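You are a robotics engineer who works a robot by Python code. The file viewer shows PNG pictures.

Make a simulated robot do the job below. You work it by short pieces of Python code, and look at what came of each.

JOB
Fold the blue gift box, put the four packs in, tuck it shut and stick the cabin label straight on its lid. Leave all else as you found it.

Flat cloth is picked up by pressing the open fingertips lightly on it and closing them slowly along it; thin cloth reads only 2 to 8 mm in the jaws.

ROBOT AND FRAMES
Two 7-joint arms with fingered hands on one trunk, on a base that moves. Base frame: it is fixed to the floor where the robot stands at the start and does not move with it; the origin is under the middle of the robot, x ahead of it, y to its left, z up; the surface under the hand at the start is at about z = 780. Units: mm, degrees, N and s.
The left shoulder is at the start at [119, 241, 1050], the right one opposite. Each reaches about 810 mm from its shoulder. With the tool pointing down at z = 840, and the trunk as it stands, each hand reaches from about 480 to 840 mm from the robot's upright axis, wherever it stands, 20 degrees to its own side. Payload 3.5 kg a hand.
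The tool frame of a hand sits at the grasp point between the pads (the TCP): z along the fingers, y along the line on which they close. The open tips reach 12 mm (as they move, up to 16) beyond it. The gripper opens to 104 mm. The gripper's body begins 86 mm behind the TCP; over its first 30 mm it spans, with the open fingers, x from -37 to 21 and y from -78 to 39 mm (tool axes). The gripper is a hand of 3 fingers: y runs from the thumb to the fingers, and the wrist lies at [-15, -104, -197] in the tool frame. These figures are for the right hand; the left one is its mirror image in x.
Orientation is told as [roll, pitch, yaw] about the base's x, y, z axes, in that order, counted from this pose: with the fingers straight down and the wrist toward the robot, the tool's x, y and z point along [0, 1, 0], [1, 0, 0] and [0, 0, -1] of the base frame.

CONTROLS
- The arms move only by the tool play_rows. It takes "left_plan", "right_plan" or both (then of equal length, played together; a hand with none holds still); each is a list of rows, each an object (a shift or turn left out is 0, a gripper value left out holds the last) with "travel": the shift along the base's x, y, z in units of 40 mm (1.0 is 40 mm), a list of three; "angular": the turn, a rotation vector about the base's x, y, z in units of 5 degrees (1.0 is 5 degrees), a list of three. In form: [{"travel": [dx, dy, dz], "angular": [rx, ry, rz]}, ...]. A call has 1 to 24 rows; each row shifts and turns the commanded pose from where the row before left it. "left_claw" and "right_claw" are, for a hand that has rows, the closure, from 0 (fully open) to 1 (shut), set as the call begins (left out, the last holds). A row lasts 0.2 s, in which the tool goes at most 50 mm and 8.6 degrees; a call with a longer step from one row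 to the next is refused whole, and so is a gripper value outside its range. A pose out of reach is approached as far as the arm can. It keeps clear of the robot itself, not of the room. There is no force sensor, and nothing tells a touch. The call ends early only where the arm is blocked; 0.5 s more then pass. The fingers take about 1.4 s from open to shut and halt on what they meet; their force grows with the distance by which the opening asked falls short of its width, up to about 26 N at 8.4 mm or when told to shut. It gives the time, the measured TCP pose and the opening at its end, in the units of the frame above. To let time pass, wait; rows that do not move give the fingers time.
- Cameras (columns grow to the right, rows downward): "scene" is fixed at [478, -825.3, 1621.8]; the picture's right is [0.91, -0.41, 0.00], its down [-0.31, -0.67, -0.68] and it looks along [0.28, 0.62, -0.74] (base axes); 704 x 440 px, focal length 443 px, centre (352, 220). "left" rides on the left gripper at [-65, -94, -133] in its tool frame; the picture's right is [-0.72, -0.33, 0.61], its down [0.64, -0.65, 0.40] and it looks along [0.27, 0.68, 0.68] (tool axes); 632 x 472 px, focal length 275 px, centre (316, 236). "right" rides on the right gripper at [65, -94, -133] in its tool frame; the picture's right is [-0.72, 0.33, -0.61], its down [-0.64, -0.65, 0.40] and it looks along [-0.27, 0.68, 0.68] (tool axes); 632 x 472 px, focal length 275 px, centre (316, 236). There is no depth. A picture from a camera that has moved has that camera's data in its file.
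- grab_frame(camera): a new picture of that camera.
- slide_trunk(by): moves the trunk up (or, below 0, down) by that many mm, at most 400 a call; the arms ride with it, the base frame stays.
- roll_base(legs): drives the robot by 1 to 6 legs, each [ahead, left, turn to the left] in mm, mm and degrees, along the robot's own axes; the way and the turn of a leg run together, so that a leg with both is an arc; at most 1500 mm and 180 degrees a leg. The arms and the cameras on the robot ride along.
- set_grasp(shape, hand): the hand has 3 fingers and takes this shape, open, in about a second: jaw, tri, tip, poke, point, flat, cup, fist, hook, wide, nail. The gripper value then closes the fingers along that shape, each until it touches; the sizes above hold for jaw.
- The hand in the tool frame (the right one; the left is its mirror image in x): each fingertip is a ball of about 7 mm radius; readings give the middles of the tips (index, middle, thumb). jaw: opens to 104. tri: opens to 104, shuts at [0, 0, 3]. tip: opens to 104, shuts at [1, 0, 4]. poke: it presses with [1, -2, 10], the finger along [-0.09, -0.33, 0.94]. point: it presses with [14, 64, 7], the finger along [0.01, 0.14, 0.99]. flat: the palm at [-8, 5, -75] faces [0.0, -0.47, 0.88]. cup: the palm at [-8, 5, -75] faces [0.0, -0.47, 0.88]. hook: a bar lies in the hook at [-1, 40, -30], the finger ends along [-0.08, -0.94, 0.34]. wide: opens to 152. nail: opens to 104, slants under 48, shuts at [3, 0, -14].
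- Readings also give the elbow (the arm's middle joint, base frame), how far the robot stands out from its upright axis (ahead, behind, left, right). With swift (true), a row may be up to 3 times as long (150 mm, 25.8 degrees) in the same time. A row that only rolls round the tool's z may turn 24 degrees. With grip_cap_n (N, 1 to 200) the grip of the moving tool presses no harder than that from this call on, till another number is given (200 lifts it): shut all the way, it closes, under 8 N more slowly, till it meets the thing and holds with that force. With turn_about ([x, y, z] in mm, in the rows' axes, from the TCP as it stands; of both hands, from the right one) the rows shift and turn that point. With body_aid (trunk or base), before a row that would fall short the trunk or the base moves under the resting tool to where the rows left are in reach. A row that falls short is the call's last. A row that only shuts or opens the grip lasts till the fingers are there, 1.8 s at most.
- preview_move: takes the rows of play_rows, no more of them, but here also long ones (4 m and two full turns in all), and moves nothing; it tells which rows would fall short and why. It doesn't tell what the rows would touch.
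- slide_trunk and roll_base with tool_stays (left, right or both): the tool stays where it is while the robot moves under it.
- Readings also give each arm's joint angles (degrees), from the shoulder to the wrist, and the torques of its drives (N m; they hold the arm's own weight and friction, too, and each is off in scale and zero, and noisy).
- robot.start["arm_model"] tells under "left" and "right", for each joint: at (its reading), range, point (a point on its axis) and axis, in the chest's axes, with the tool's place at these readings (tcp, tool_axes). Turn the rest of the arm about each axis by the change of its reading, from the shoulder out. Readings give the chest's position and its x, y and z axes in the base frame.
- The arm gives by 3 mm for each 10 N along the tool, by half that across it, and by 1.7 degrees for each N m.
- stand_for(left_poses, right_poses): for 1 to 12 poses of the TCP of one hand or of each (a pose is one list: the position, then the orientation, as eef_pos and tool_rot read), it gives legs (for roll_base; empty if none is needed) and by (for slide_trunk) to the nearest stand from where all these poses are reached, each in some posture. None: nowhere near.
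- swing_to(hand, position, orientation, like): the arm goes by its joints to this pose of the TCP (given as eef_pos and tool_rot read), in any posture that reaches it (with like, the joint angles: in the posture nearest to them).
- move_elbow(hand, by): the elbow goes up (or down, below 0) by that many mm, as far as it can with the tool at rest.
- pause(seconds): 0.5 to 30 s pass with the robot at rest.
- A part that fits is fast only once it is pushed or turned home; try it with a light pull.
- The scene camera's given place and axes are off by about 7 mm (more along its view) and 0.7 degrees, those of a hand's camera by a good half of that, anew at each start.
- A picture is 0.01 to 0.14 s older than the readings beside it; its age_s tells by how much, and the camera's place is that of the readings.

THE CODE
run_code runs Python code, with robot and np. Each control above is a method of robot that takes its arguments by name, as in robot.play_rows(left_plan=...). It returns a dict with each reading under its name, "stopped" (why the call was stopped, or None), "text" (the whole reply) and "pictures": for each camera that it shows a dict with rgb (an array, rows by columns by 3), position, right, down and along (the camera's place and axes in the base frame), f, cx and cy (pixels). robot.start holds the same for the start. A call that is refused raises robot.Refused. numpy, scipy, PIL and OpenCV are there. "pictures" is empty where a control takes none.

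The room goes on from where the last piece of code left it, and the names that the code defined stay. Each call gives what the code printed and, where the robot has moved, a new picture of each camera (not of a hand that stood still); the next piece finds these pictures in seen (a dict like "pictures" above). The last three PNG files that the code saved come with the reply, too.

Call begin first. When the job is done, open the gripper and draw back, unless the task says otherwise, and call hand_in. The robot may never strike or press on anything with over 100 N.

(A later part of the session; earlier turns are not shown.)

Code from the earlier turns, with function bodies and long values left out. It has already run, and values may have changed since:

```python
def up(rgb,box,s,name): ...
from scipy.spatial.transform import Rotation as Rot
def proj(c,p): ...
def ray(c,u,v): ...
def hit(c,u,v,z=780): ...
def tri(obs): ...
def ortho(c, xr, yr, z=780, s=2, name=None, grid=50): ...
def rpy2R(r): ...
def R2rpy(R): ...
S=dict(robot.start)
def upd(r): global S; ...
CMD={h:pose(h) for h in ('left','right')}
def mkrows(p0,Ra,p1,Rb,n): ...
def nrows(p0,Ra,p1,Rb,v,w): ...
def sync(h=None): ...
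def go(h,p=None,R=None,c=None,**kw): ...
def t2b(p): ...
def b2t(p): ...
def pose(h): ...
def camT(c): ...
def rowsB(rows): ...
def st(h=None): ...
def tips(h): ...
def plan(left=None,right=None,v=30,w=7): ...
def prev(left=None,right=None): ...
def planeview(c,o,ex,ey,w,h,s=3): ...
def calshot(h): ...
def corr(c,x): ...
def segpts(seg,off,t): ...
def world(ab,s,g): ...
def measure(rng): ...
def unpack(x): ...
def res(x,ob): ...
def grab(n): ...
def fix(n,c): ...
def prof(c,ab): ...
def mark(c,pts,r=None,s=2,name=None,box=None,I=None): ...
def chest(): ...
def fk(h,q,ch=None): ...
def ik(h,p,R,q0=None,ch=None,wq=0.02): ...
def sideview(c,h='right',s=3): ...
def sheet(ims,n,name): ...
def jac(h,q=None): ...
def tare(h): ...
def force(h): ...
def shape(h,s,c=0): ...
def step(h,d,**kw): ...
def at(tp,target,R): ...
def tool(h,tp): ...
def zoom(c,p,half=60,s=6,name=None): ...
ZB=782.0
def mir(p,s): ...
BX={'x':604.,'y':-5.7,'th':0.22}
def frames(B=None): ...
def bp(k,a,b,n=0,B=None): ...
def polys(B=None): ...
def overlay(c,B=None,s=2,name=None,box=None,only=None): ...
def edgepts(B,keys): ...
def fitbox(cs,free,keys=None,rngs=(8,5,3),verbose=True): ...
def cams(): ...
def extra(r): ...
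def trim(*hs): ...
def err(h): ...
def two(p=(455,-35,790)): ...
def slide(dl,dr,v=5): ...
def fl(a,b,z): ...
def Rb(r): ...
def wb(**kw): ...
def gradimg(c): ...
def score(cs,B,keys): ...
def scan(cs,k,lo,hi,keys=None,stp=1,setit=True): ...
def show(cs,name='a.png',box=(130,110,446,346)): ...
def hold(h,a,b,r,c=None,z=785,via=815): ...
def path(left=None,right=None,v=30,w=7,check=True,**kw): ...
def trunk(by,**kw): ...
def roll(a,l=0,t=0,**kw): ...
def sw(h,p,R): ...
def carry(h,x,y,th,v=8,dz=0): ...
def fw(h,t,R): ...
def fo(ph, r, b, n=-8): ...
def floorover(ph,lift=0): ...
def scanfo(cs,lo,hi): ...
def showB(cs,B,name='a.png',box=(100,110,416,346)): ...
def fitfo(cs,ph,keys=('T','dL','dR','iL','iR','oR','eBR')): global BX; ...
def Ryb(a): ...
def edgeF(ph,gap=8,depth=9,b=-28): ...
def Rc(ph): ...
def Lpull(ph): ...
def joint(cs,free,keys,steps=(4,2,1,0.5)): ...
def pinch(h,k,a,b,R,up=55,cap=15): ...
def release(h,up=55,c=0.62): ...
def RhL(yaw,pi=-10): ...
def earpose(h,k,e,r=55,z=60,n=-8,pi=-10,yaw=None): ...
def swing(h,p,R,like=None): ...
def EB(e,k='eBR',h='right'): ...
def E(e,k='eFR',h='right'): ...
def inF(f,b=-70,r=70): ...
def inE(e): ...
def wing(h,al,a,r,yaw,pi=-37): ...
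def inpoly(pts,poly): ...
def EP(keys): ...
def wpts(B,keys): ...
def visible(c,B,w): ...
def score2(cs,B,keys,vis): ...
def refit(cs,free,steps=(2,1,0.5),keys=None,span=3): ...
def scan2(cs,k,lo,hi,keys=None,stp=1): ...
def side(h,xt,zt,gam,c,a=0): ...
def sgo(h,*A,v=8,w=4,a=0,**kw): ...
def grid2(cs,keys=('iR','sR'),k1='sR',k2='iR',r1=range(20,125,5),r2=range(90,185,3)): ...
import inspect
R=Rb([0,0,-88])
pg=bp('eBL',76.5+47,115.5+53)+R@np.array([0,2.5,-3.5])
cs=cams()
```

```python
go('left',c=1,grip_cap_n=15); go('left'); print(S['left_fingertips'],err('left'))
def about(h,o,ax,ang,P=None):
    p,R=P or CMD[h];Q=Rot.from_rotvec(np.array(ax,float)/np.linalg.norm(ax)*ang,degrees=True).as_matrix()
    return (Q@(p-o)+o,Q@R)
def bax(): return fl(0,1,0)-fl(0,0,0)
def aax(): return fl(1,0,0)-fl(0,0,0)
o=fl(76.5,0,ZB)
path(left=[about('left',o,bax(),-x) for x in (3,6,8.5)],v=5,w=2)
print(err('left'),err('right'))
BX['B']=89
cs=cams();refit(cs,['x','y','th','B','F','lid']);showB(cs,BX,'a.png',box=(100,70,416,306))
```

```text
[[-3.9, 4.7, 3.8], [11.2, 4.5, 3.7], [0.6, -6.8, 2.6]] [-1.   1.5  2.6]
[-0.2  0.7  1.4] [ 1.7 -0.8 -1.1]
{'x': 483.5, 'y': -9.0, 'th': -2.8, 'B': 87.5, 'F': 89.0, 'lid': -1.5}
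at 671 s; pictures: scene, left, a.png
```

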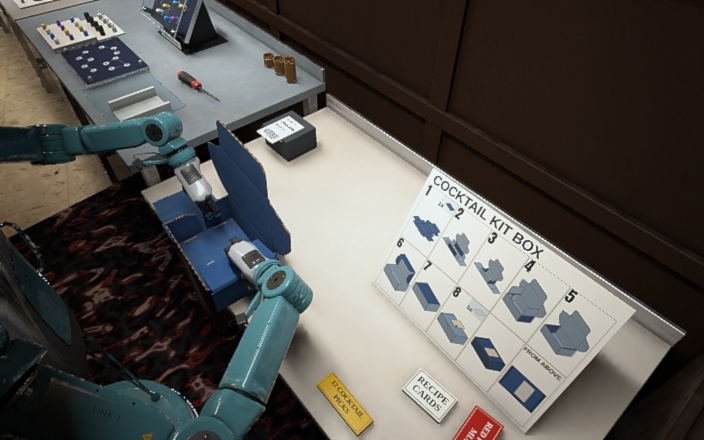

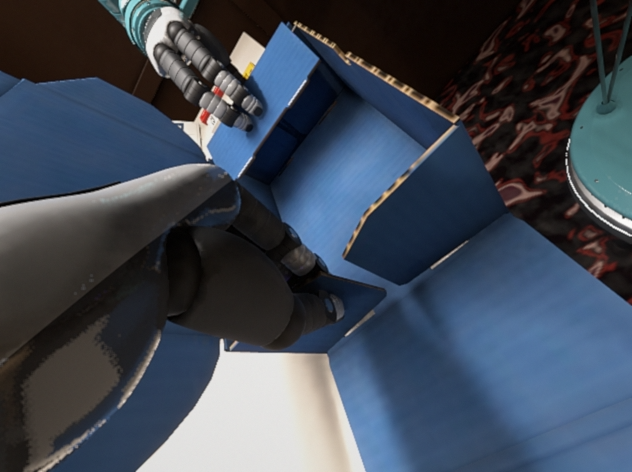

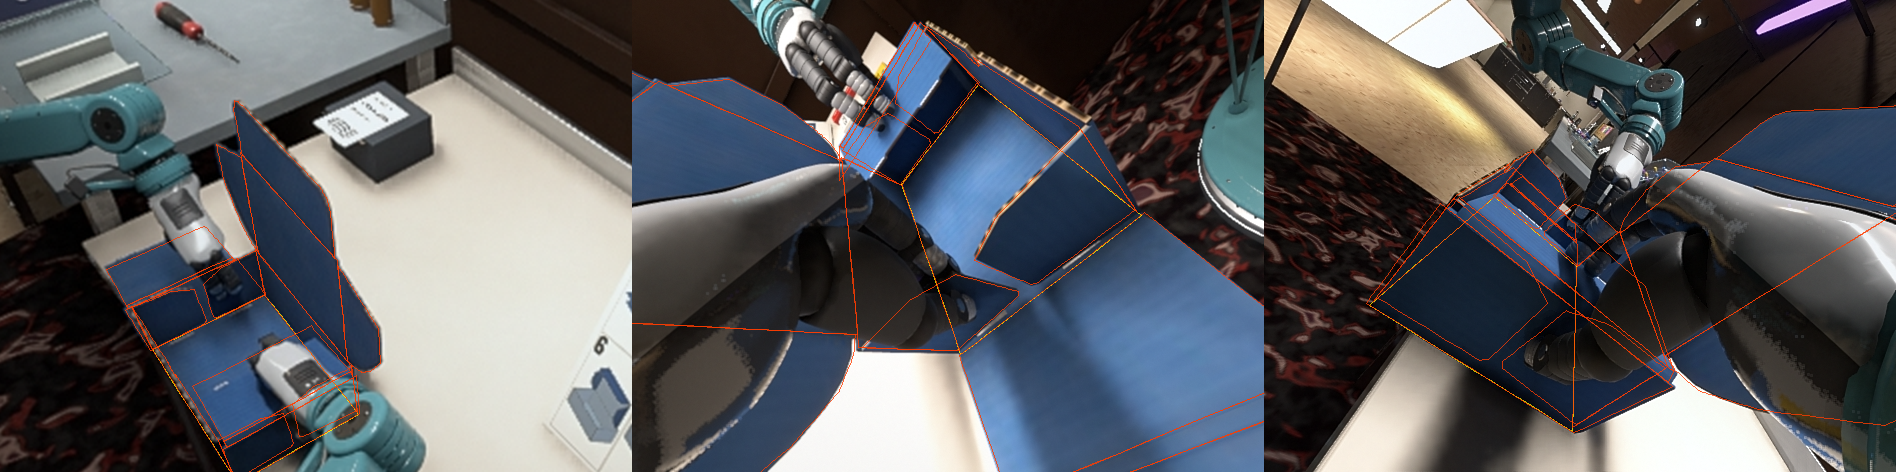

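```python
for A_ in [(-12,52,28,.38),(-12,52,22,.42),(-12,52,15,.46),(-11,50,8,.51)]:
    sgo('right',A_); e=err('right'); print(A_,e,err('left'),S['right_fingertips'])
    if np.linalg.norm(e)>6: break
cs=cams();grid2(cs[:2]);showB(cs,BX,'a.png',box=(100,70,416,306))
```

```text
(-12, 52, 28, 0.38) [ 0.1 -0.  -1. ] [0.  0.8 1.4] [[5.7, 33.2, 3.8], [-10.7, 33.5, 4.5], [0.4, -37.0, 2.1]]
(-12, 52, 22, 0.42) [ 1.9 -0.8 -0.8] [-0.2  0.8  1.2] [[6.3, 37.6, 4.7], [-10.3, 37.0, 3.9], [0.1, -37.4, 3.0]]
(-12, 52, 15, 0.46) [ 0.9  1.  -0.2] [-0.2  0.8  1.3] [[6.0, 35.4, 3.3], [-11.1, 35.1, 3.5], [0.5, -36.4, 3.0]]
(-11, 50, 8, 0.51) [ 0.1 -0.2 -0.2] [-0.1  0.6  1.3] [[6.5, 30.5, 3.4], [-10.8, 31.0, 2.8], [-0.2, -29.8, 2.9]]
[(np.float64(102.8), 50, 150), (np.float64(101.7), 55, 150), (np.float64(100.1), 60, 150), (np.float64(99.3), 55, 147), (np.float64(98.7), 60, 147), (np.float64(98.1), 45, 150)]
at 675 s; pictures: scene, right, a.png
```

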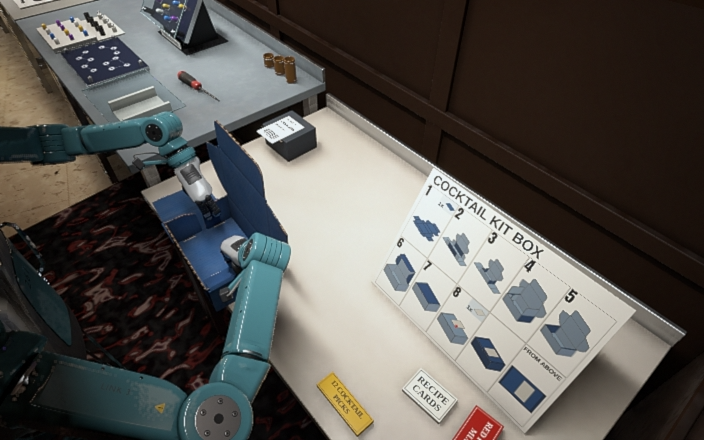

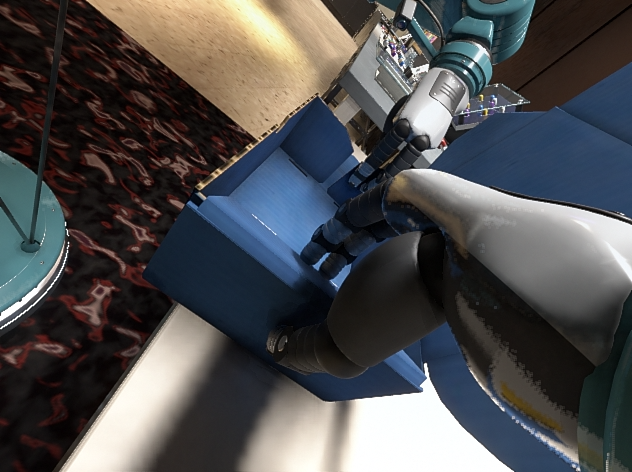

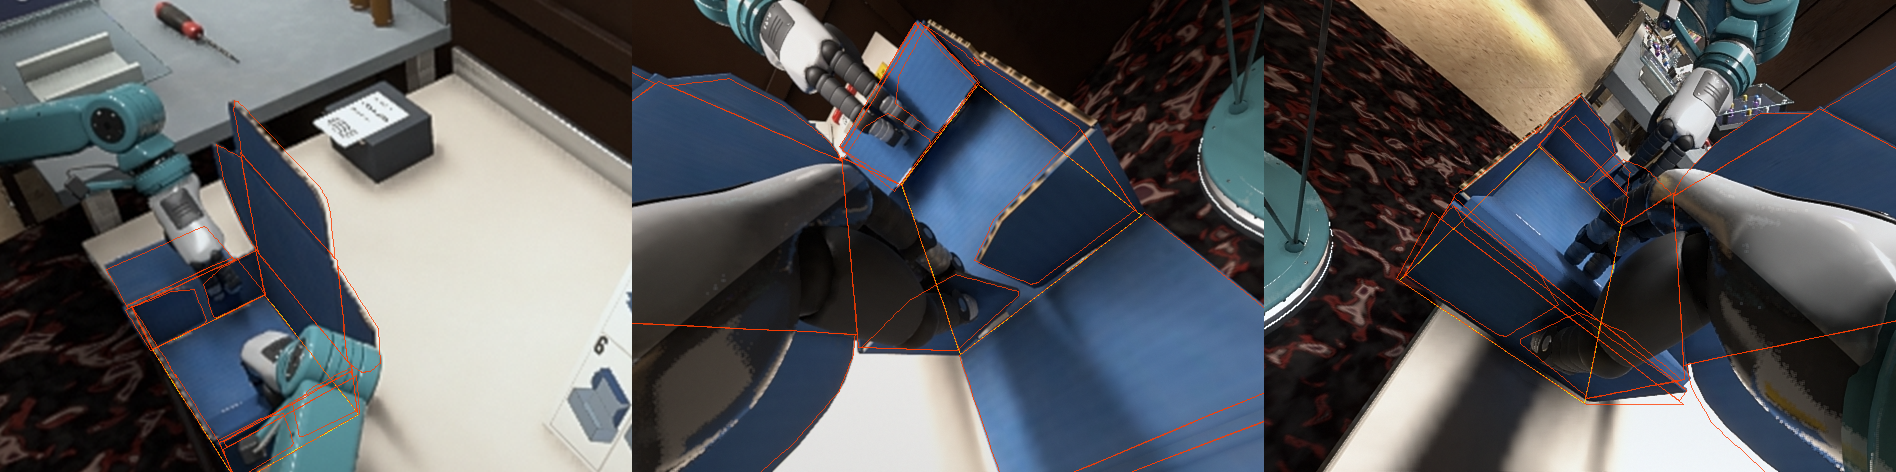

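```python
for A_ in [(-11,46,2,.57),(-10,42,0,.64),(-10,38,0,.72),(-9.5,35,0,.80)]:
    sgo('right',A_); e=err('right'); print(A_,e,err('left'),S['right_fingertips'],S['right_opening'] if 'right_opening' in S else '')
    if np.linalg.norm(e)>6: break
cs=cams();scan2(cs,'oR',78,98);grid2(cs[:2],r2=range(130,195,2));showB(cs,BX,'a.png',box=(100,70,416,306))
```

```text
(-11, 46, 2, 0.57) [-1.2 -0.2  1.1] [-0.2  0.7  1.3] [[5.9, 26.0, 3.3], [-9.8, 26.3, 3.5], [0.4, -25.8, 3.2]] 39.3
(-10, 42, 0, 0.64) [1.2 0.1 0.5] [-0.2  0.7  1.4] [[6.1, 23.4, 3.0], [-11.0, 24.4, 3.2], [-0.3, -22.7, 2.2]] 35.4
(-10, 38, 0, 0.72) [-0.5 -0.4 -0.6] [0.1 1.1 1.3] [[6.4, 16.1, 2.1], [-11.3, 16.6, 3.4], [2.0, -14.1, 0.4]] 25.3
(-9.5, 35, 0, 0.8) [-0.9  0.4  1.2] [-0.1  0.9  1.3] [[6.7, 13.4, 2.9], [-11.1, 13.7, 3.4], [0.0, -12.4, 0.8]] 18.6
oR [(92.0, 48.6), (83.0, 35.7)]
[(np.float64(88.2), 55, 148), (np.float64(88.1), 50, 148), (np.float64(87.6), 50, 146), (np.float64(87.5), 55, 152), (np.float64(87.3), 55, 150), (np.float64(87.2), 50, 152)]
at 679 s; pictures: scene, right, a.png
```

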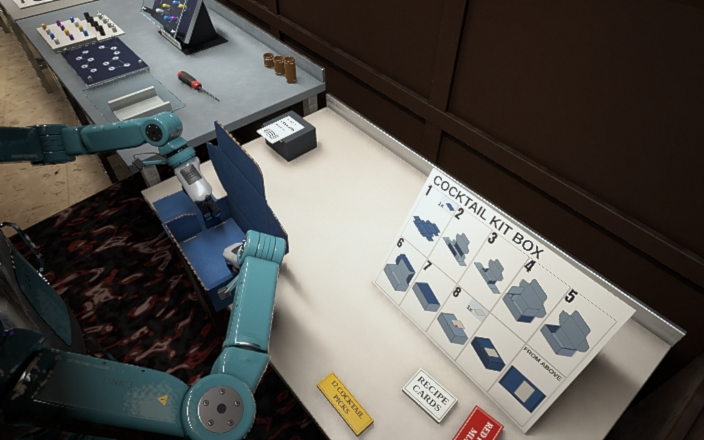

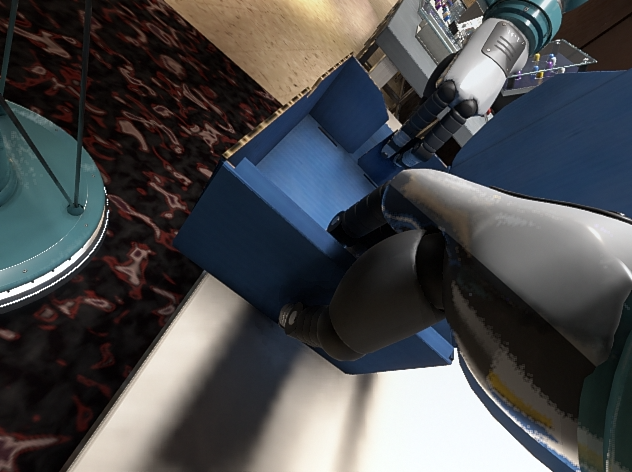

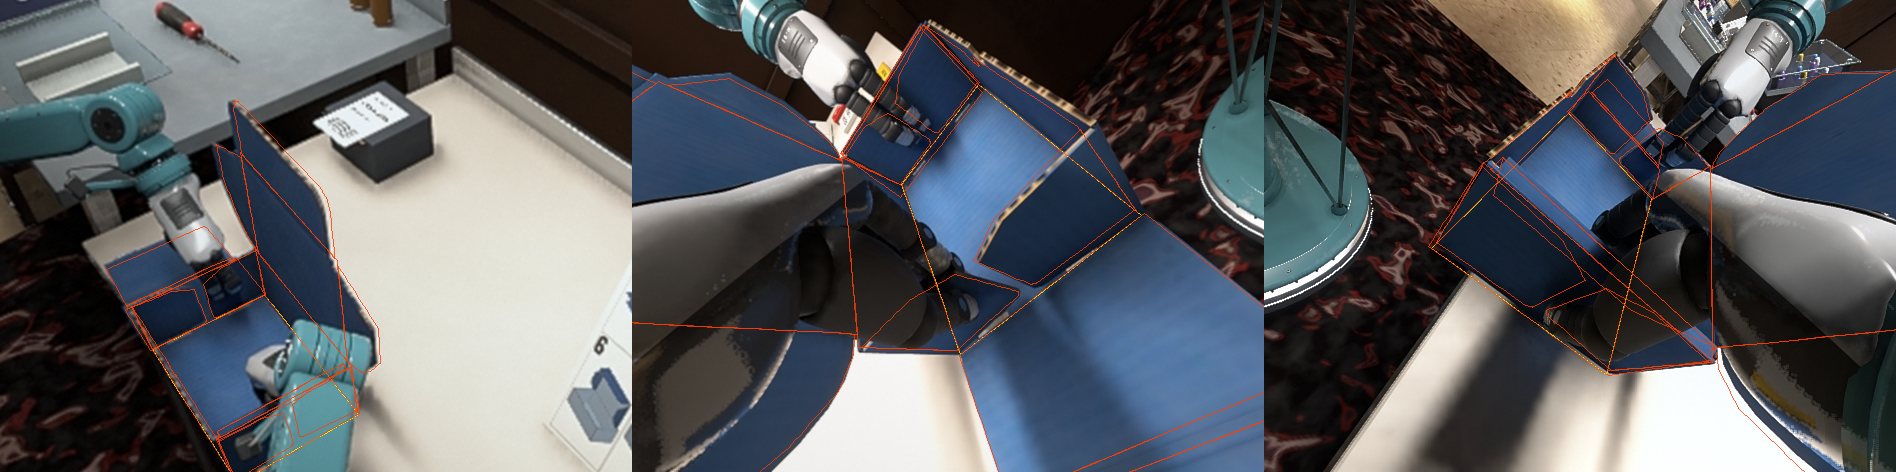

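```python
go('right',c=1,grip_cap_n=10);go('right');print(err('right'),S['right_fingertips'],S['right_opening'])
c1=grab('left')
go('right',c=1,grip_cap_n=200);go('right');print(err('right'),S['right_fingertips'],S['right_opening'])
cs=cams();BX.update(oR=90,sR=90,iR=90)
sheet([zoom(c1,fl(0,-112,ZB+30),90,4),zoom(cs[1],fl(0,-112,ZB+30),90,4)],2,'a.png')
```

```text
[-0.7 -0.7  0.5] [[5.9, 11.2, 3.4], [-10.4, 10.9, 3.9], [-0.2, -9.3, 1.5]] 12.4
[-0.7 -0.5  0.4] [[0.9, 8.4, 2.7], [-10.9, 9.4, 1.6], [-1.4, -8.7, 0.8]] 9.5
at 682 s; pictures: scene, right, a.png
```

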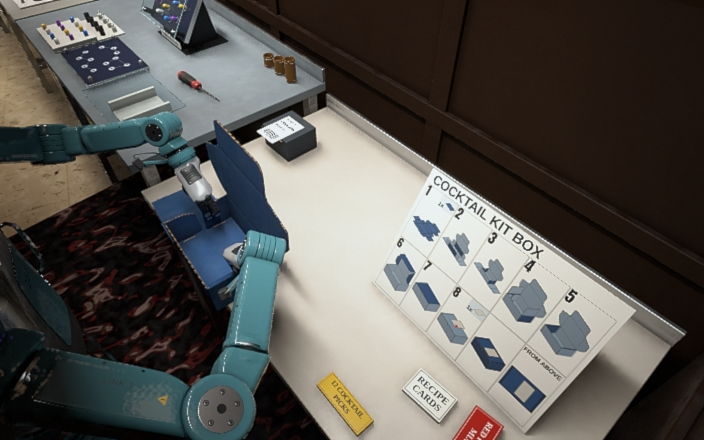

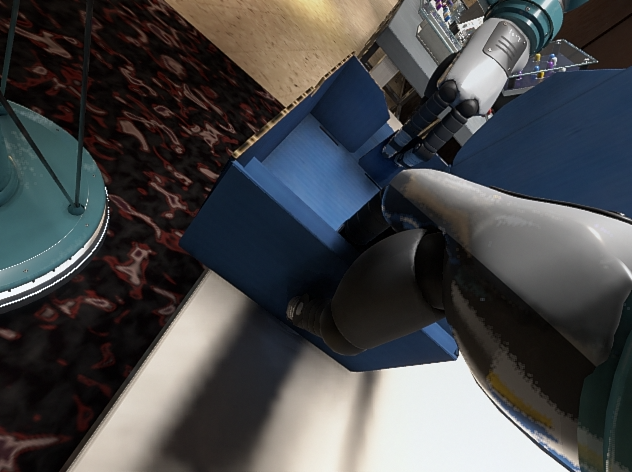

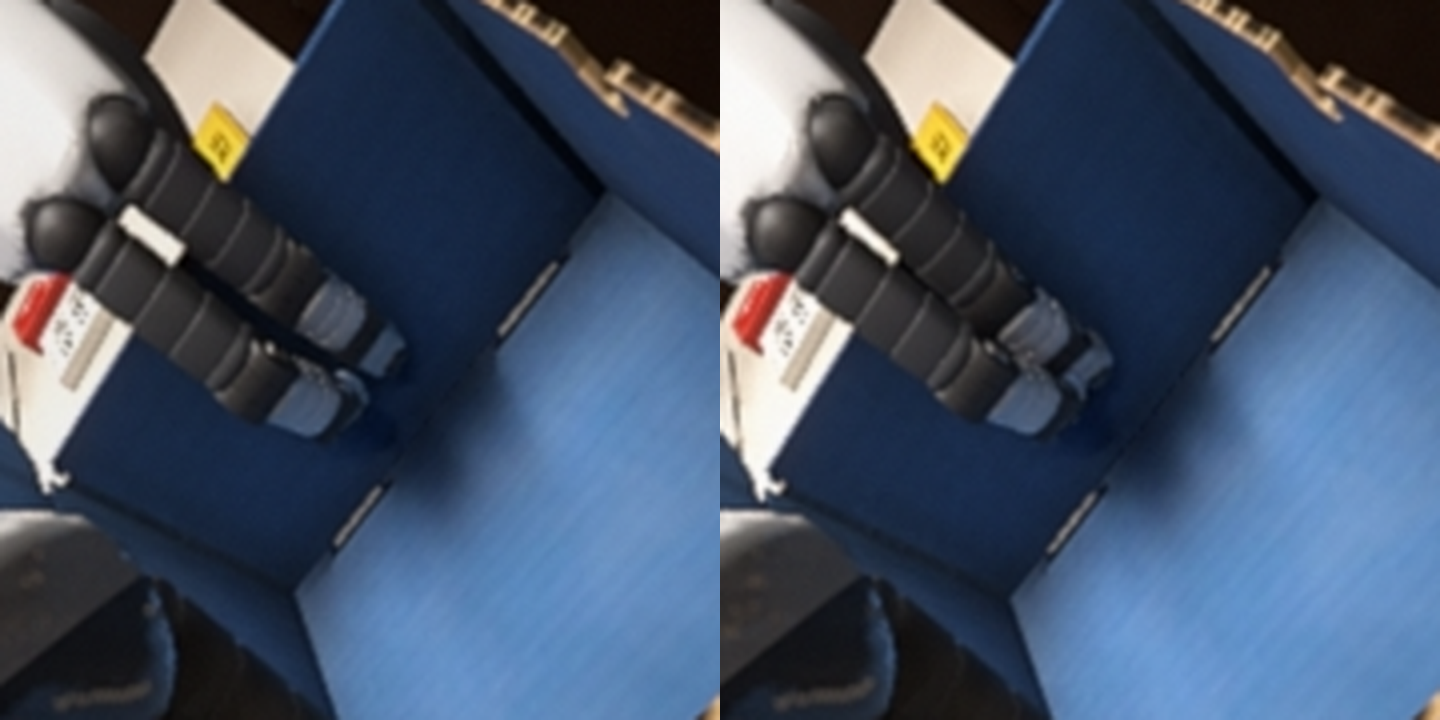

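```python
go('right',c=0.62);go('right');print(err('right'),S['right_fingertips'],S['right_opening'])
c1=grab('left');robot.pause(seconds=2)
cs=cams()
sheet([zoom(c1,fl(0,-112,ZB+30),90,4),zoom(cs[1],fl(0,-112,ZB+30),90,4)],2,'a.png')
```

```text
[-1.1  0.2  0.9] [[6.1, 27.1, 4.5], [-10.9, 26.8, 3.5], [0.1, -28.1, 3.3]] 39.4
at 686 s; pictures: scene, right, a.png
```

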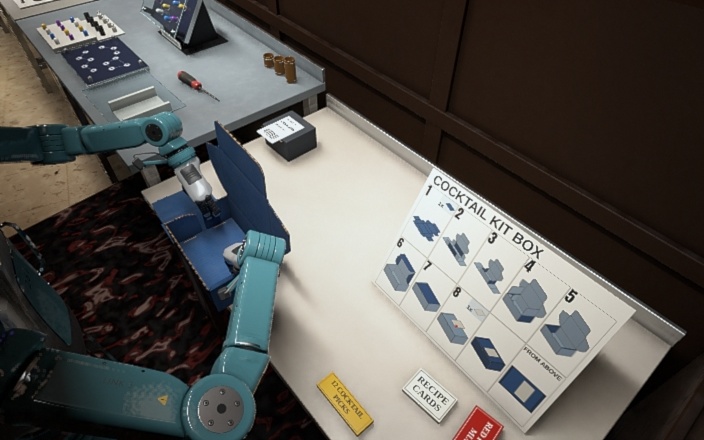

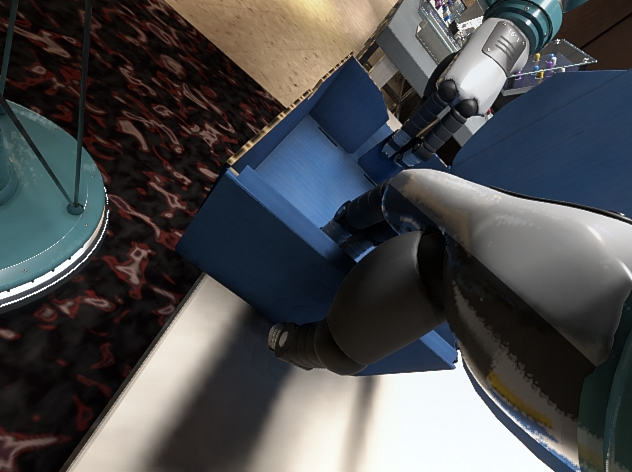

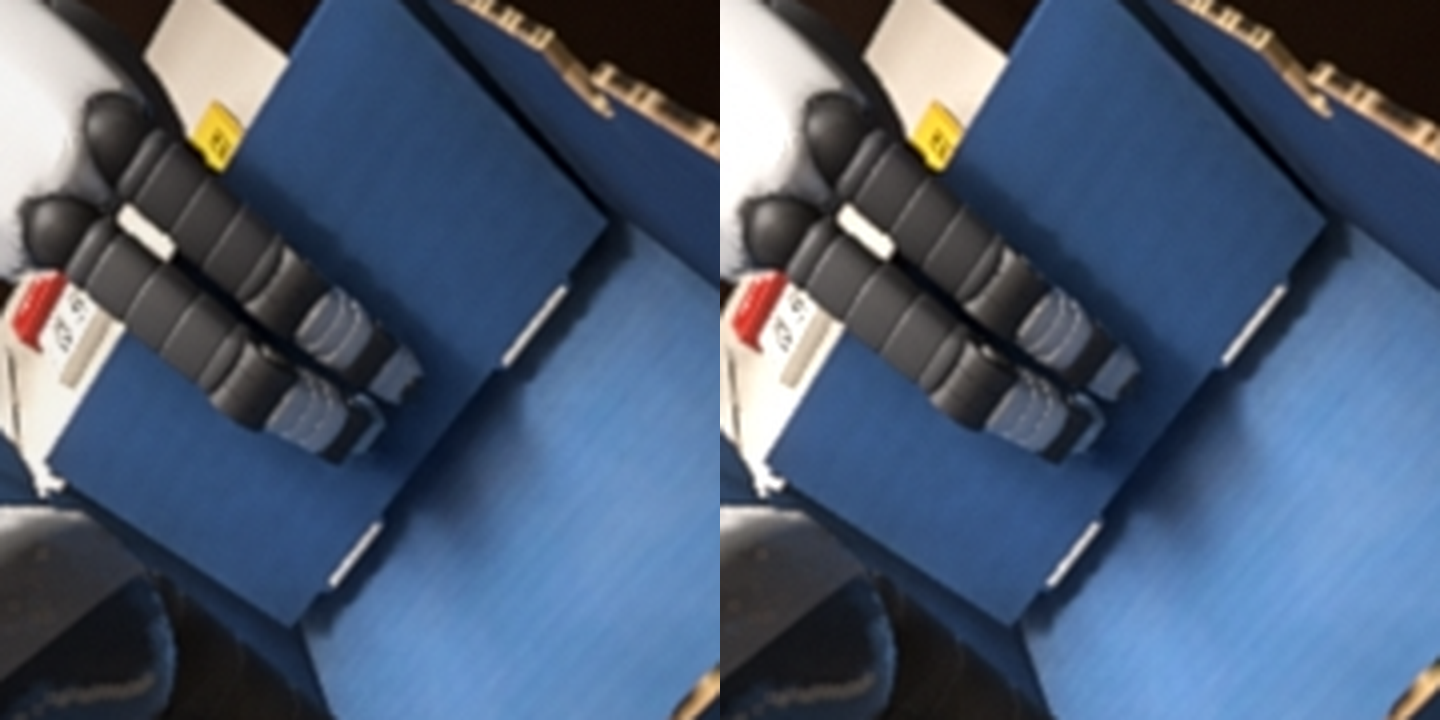

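```python
sgo('right',(-9.5,37,0,.80))
go('right',c=1,grip_cap_n=10);go('right');print(err('right'),S['right_fingertips'],S['right_opening'])
ims=[zoom(grab('left'),fl(0,-112,ZB+20),70,4)]
for i in range(3):
    step('right',[0,0,-3],v=2);print(err('right'),S['right_fingertips'],S['right_opening'])
    ims.append(zoom(grab('left'),fl(0,-112,ZB+20),70,4))
sheet(ims,2,'a.png')
```

```text
[-0.9  0.5 -0.4] [[6.2, 12.7, 3.1], [-11.6, 16.0, 3.2], [1.8, -9.1, 1.5]] 18.0
[-0.1 -0.5 -0.9] [[6.3, 12.1, 3.2], [-10.9, 13.7, 3.5], [1.3, -8.6, 1.4]] 14.5
[0.1 0.2 2.6] [[5.7, 11.0, 3.0], [-10.8, 12.8, 3.3], [1.3, -8.6, 1.4]] 13.7
[-0.7  0.6  4.1] [[5.7, 11.0, 3.0], [-10.9, 13.0, 1.5], [0.7, -7.9, 1.3]] 13.5
at 690 s; pictures: scene, right, a.png
```

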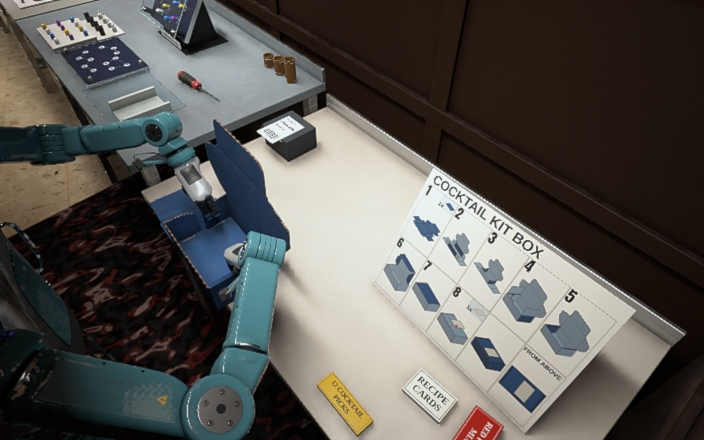

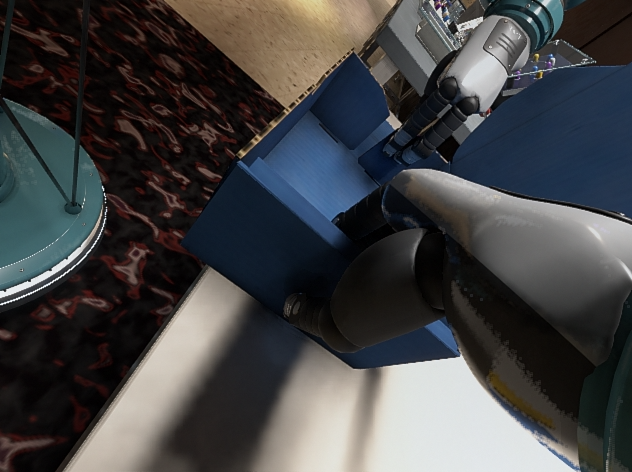

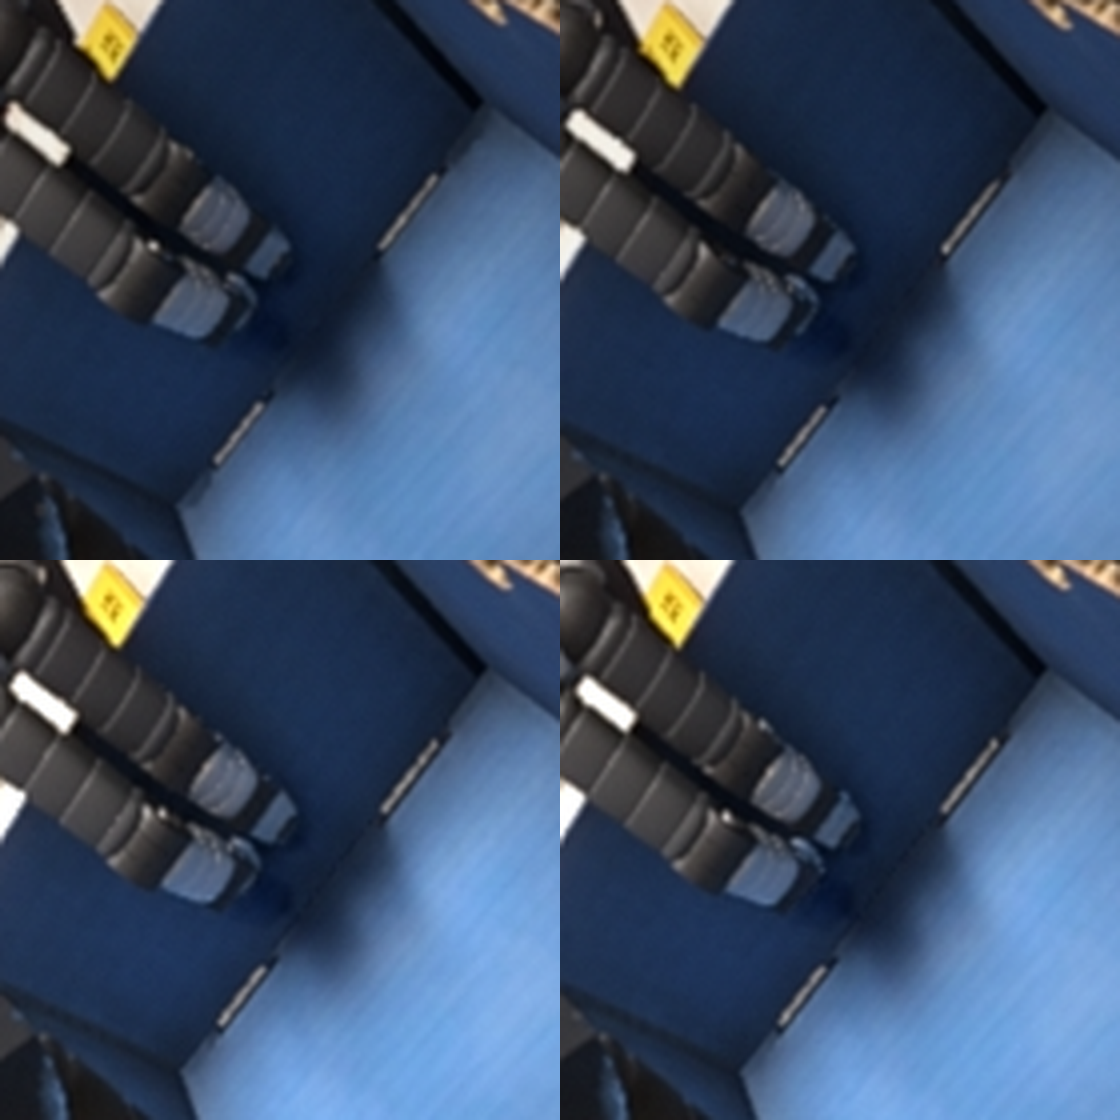

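```python
cs=cams()
def zo(c,p,half=40,s=8,B=None,only=None):
    q=proj(c,p);x0=int(q[0]-half);y0=int(q[1]-half)
    return overlay(c,B or BX,s=s,box=(x0,y0,x0+2*half,y0+2*half),only=only)
K=['oR','sR','iR','F','floor']
p1=fl(-76,-115,ZB+83);p2=fl(76,-115,ZB+83)
sheet([zoom(cs[2],p1,35,8),zoom(cs[1],p1,35,8),zoom(cs[1],p2,35,8),zo(cs[2],p1,35,8,only=K),zo(cs[1],p1,35,8,only=K),zo(cs[1],p2,35,8,only=K)],3,'a.png')
```

```text
at 690 s; pictures: a.png
```

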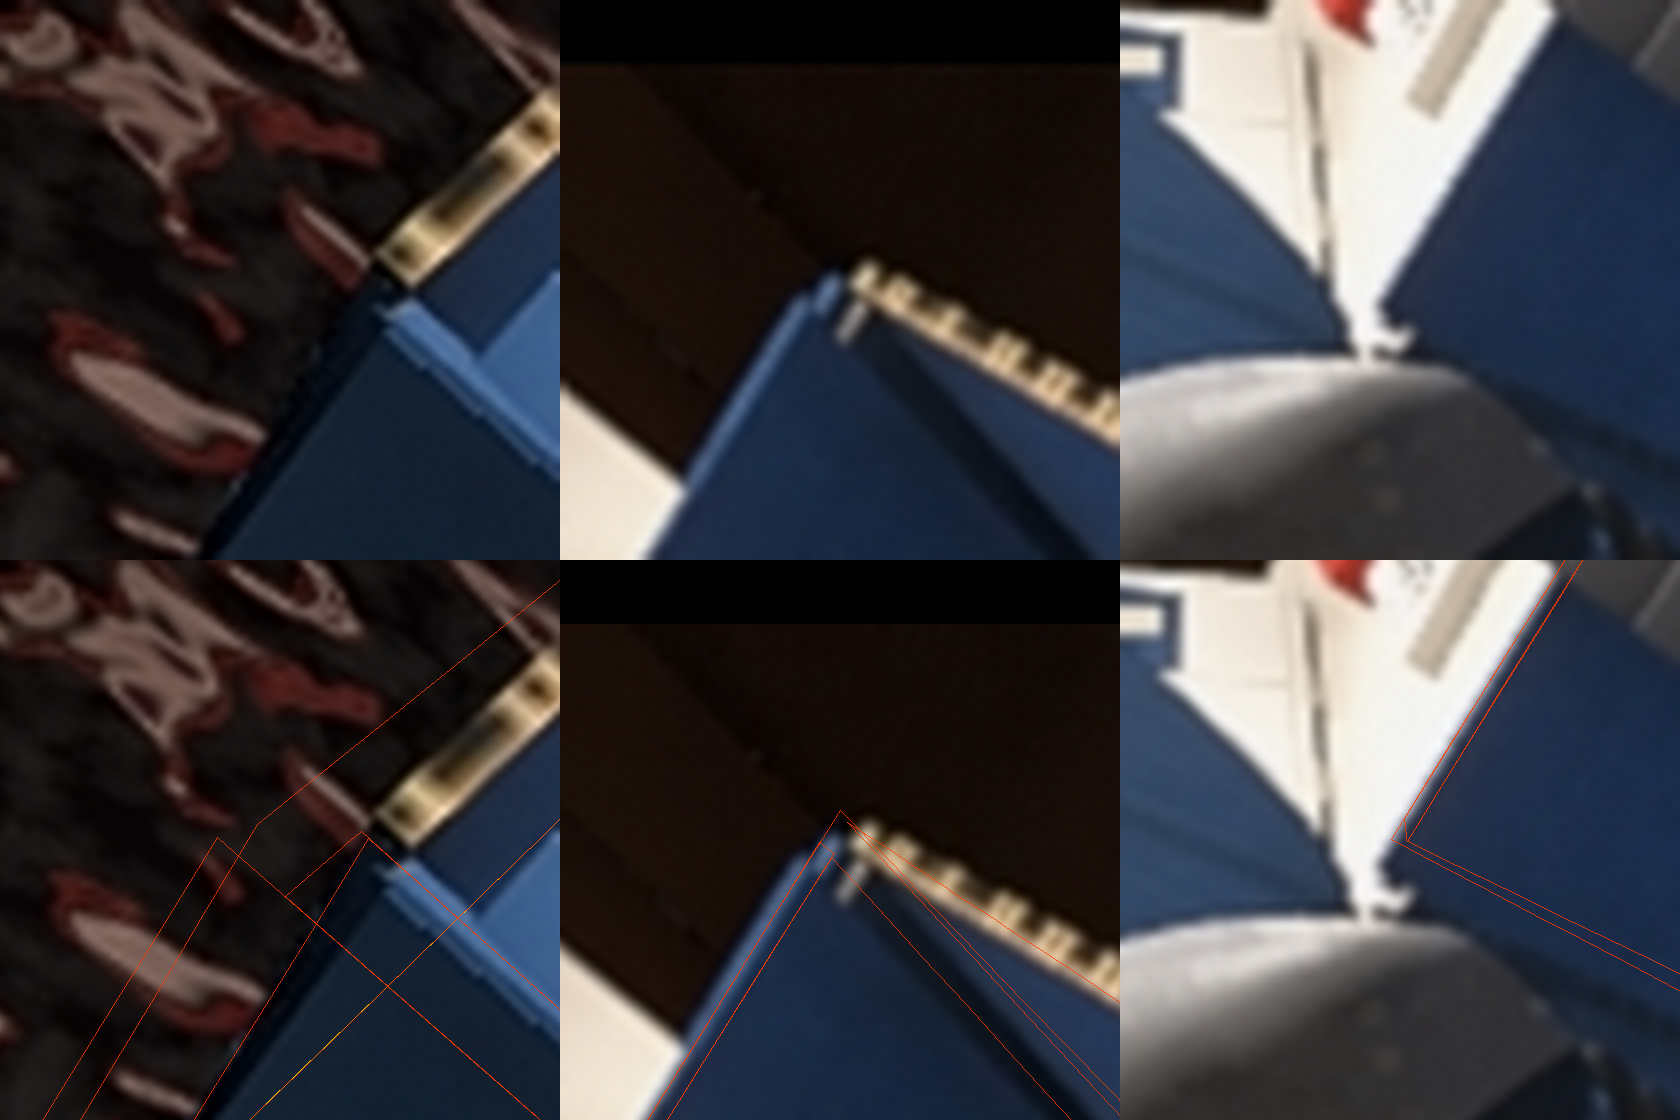

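```python
step('right',[0,0,3],v=2)
release('left',up=75)
RPr=Rb([0,-12,-90])
go('left',fl(-30,40,ZB+130),RPr,c=1)
go('left',*at([0,-2,10],fl(-52,-113,ZB+110),RPr),v=20)
st()
cs=cams();refit(cs,['x','y','th','B','F']);showB(cs,BX,'a.png',box=(100,70,416,306))
```

```text
left pos [ 426.8 -118.1  901.4] rpy [ -0.2 -12.  -92.3] err [ 0.7  1.1 -0.8] 0.5 open 0.2 q [58.3, 7.5, -57.3, 97.4, 67.8, -69.3, -23.1] elb [332. 260. 974.]
right pos [ 477.1 -118.8  816.9] rpy [-0.  -0.3 87. ] err [-1.   0.4  1.4] 0.4 open 13.4 q [59.9, 41.8, -63.6, 98.6, 86.2, -63.3, -43.4] elb [ 288. -421. 1017.]
{'x': 486.0, 'y': -2.0, 'th': -2.0, 'B': 88.5, 'F': 89.0}
at 698 s; pictures: scene, left, a.png
```

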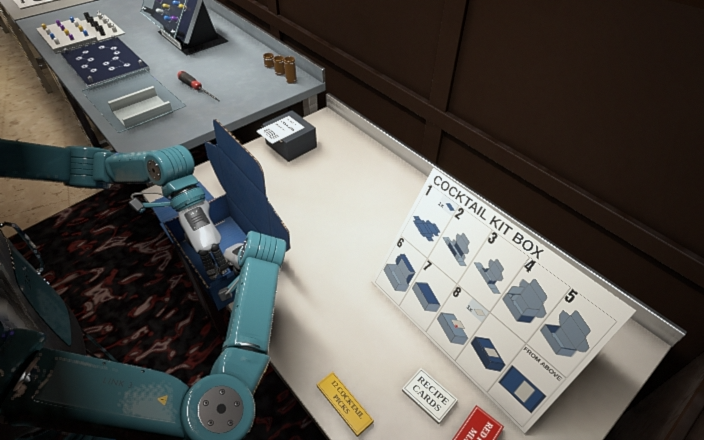

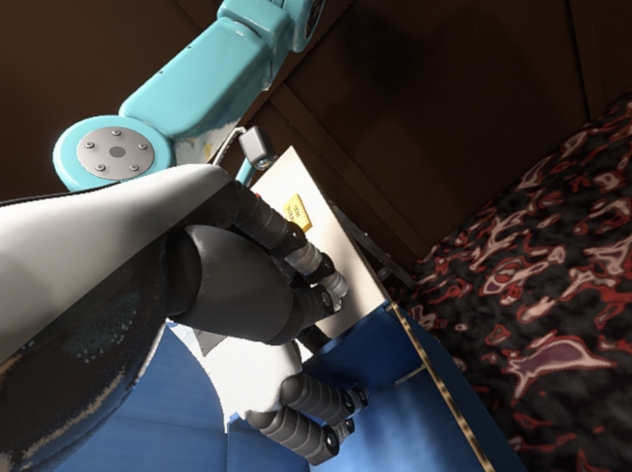

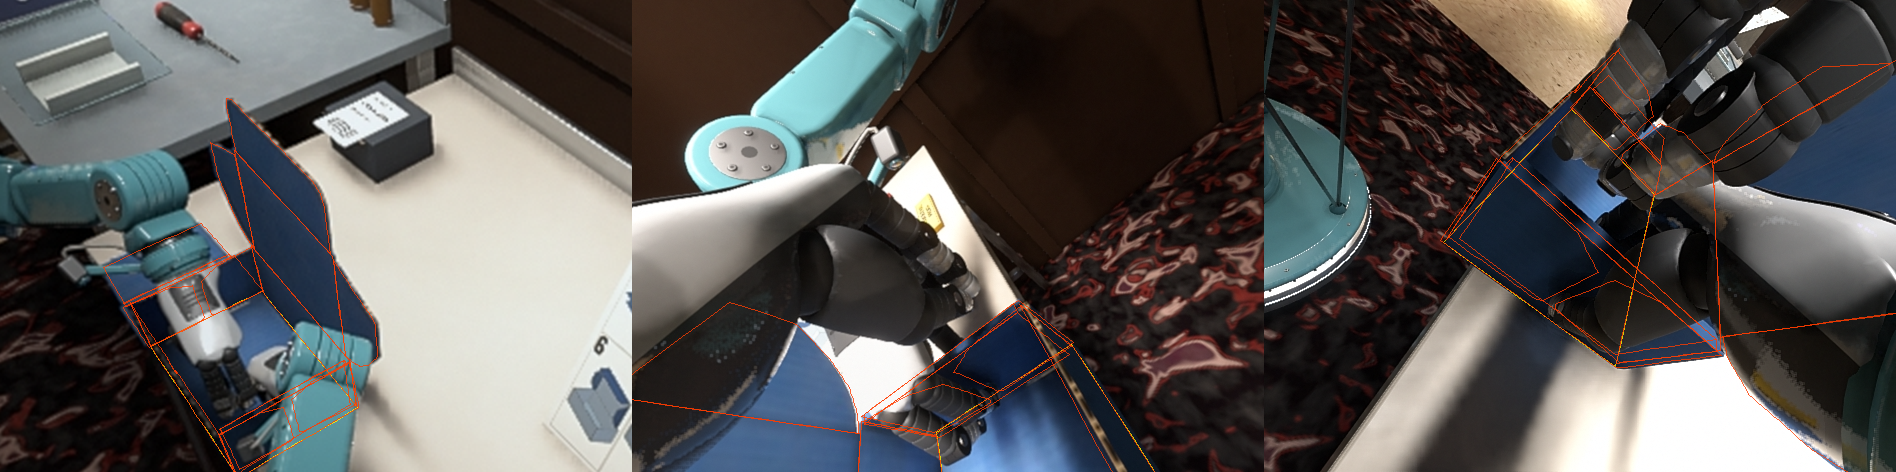

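```python
RPr=Rb([0,-10,-90])
go('left',*at([0,-1,10],fl(-52,-113.5,ZB+100),RPr),v=10)
print(err('left'),S['left_fingertips'])
for z in (92,88,84,80,76):
    go('left',*at([0,-1,10],fl(-52,-113.5,ZB+z),RPr),v=3);print(z,err('left'),err('right'),S['right_opening'],(tips('left')[:,2]-ZB).round(1))
    if err('left')[2]>5:break
cs=cams()
sheet([zoom(cs[1],fl(-40,-112,ZB+10),70,5),zoom(cs[2],fl(-52,-113,ZB+85),70,5)],2,'a.png')
```

```text
[0.2 1.5 0.1] [[-8.3, 1.7, 4.1], [10.9, 0.6, 3.4], [-0.1, -2.8, 2.1]]
92 [-0.7  1.6 -0.1] [-1.1  0.4  1.3] 13.4 [98.2 98.6 99.3]
88 [0.3 0.2 0.2] [-0.9  0.5  1.4] 12.8 [94.5 94.9 95.6]
84 [0.  0.5 2.3] [-1.   0.5  1.4] 12.7 [92.6 93.6 93.7]
80 [ 0.4 -1.9  6.3] [-1.   0.4  1.3] 12.7 [92.  93.6 92.8]
at 702 s; pictures: scene, left, a.png
```

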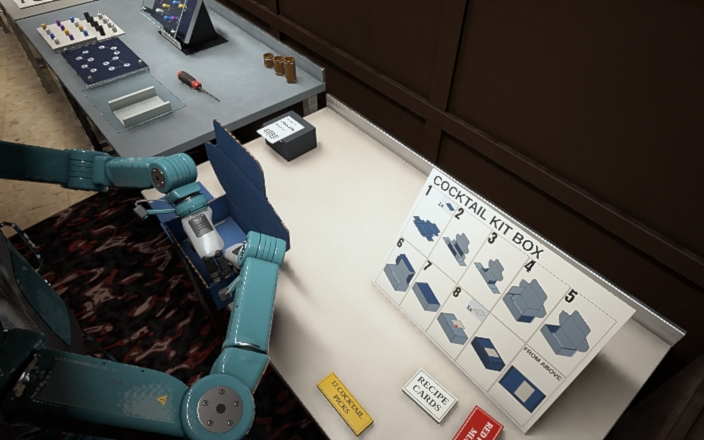

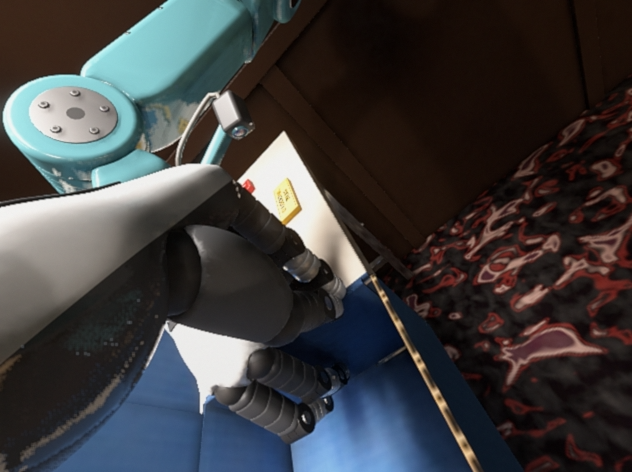

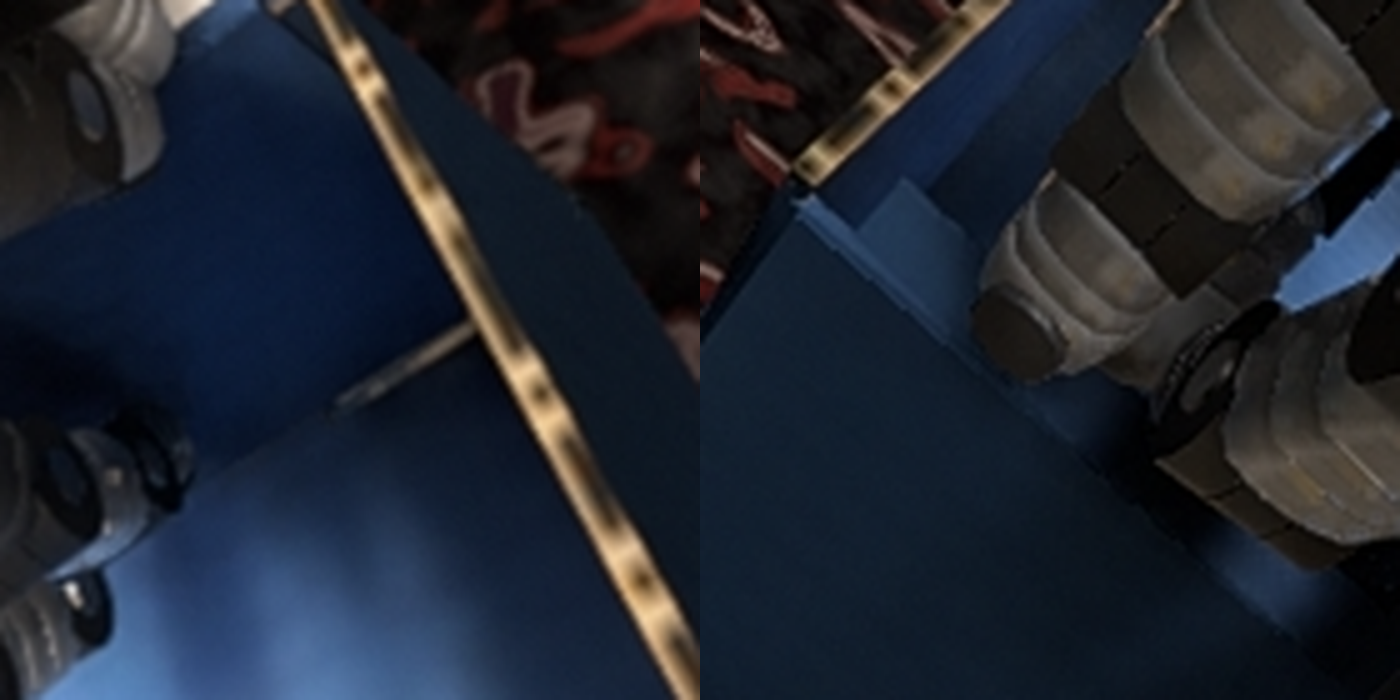

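```python
go('right',c=1,grip_cap_n=200);go('right');print(err('left'),err('right'),S['right_fingertips'],S['right_opening'],(tips('left')[:,2]-ZB).round(1))
ims=[zoom(grab('left'),fl(-20,-112,ZB+20),70,5)]
go('right',c=0.62);go('right');print(err('left'),err('right'),S['right_fingertips'],S['right_opening'],(tips('left')[:,2]-ZB).round(1))
ims.append(zoom(grab('left'),fl(-20,-112,ZB+20),70,5))
sheet(ims,2,'a.png')
```

```text
[ 0.5 -1.6  6. ] [-0.9  0.3  1.3] [[7.0, 9.9, 3.1], [-11.6, 12.0, 2.1], [-0.4, -7.0, 1.0]] 9.7 [93.4 94.4 92.8]
[0.5 0.2 5.1] [-0.9 -0.8 -0.6] [[6.1, 27.3, 4.2], [-11.6, 27.0, 3.8], [-0.5, -27.6, 2.8]] 39.9 [91.7 93.2 92.4]
at 706 s; pictures: scene, right, a.png
```

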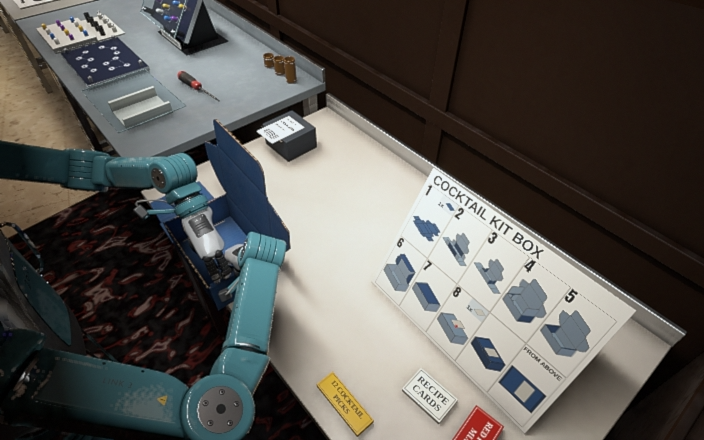

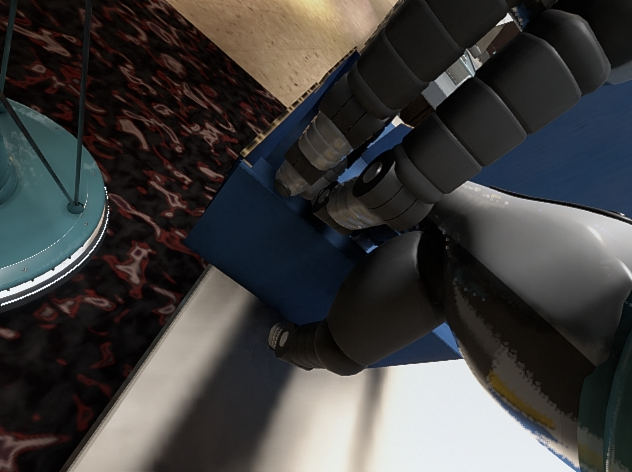

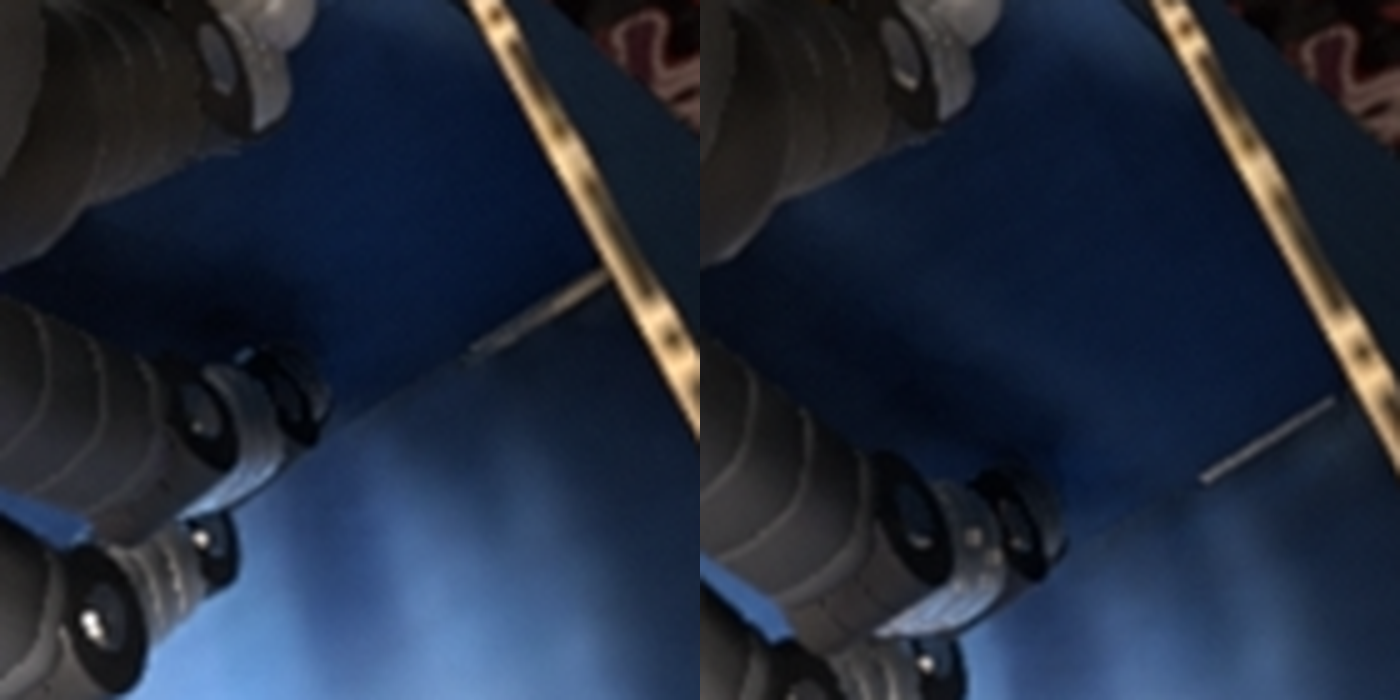

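```python
p,R=CMD['right']
print(CMD['right'][0], side('right',-10,35,0,.62)[0])
go('right',fl(-2,-114.0,ZB+19),Rb([0,0,90]),v=6);print(err('right'),err('left'))
go('right',c=1,grip_cap_n=10);go('right');print(err('left'),err('right'),S['right_fingertips'],S['right_opening'],(tips('left')[:,2]-ZB).round(1))
ims=[zoom(grab('left'),fl(-30,-112,ZB+5),50,7)]
go('right',c=1,grip_cap_n=200);go('right');print(err('left'),err('right'),S['right_fingertips'],S['right_opening'],(tips('left')[:,2]-ZB).round(1))
ims.append(zoom(grab('left'),fl(-30,-112,ZB+5),50,7))
sheet(ims,2,'a.png')
```

```text
[ 478.11187039 -119.16831695  815.5       ] [ 482.45979505 -103.37820549  819.5       ]
[ 0.5 -0.5 -0.1] [1.1 0.2 5.2]
[1.4 0.7 4.6] [ 0.8 -0.8  0. ] [[5.5, 13.9, 3.4], [-9.2, 15.4, 3.3], [0.2, -6.4, 1.7]] 14.6 [91.3 92.9 90.2]
[1.4 0.7 4.5] [ 0.5 -1.   0.1] [[4.8, 13.6, 3.1], [-11.4, 13.9, 2.8], [0.2, -5.7, 1.5]] 11.1 [90.8 92.8 90.6]
at 712 s; pictures: scene, right, a.png
```

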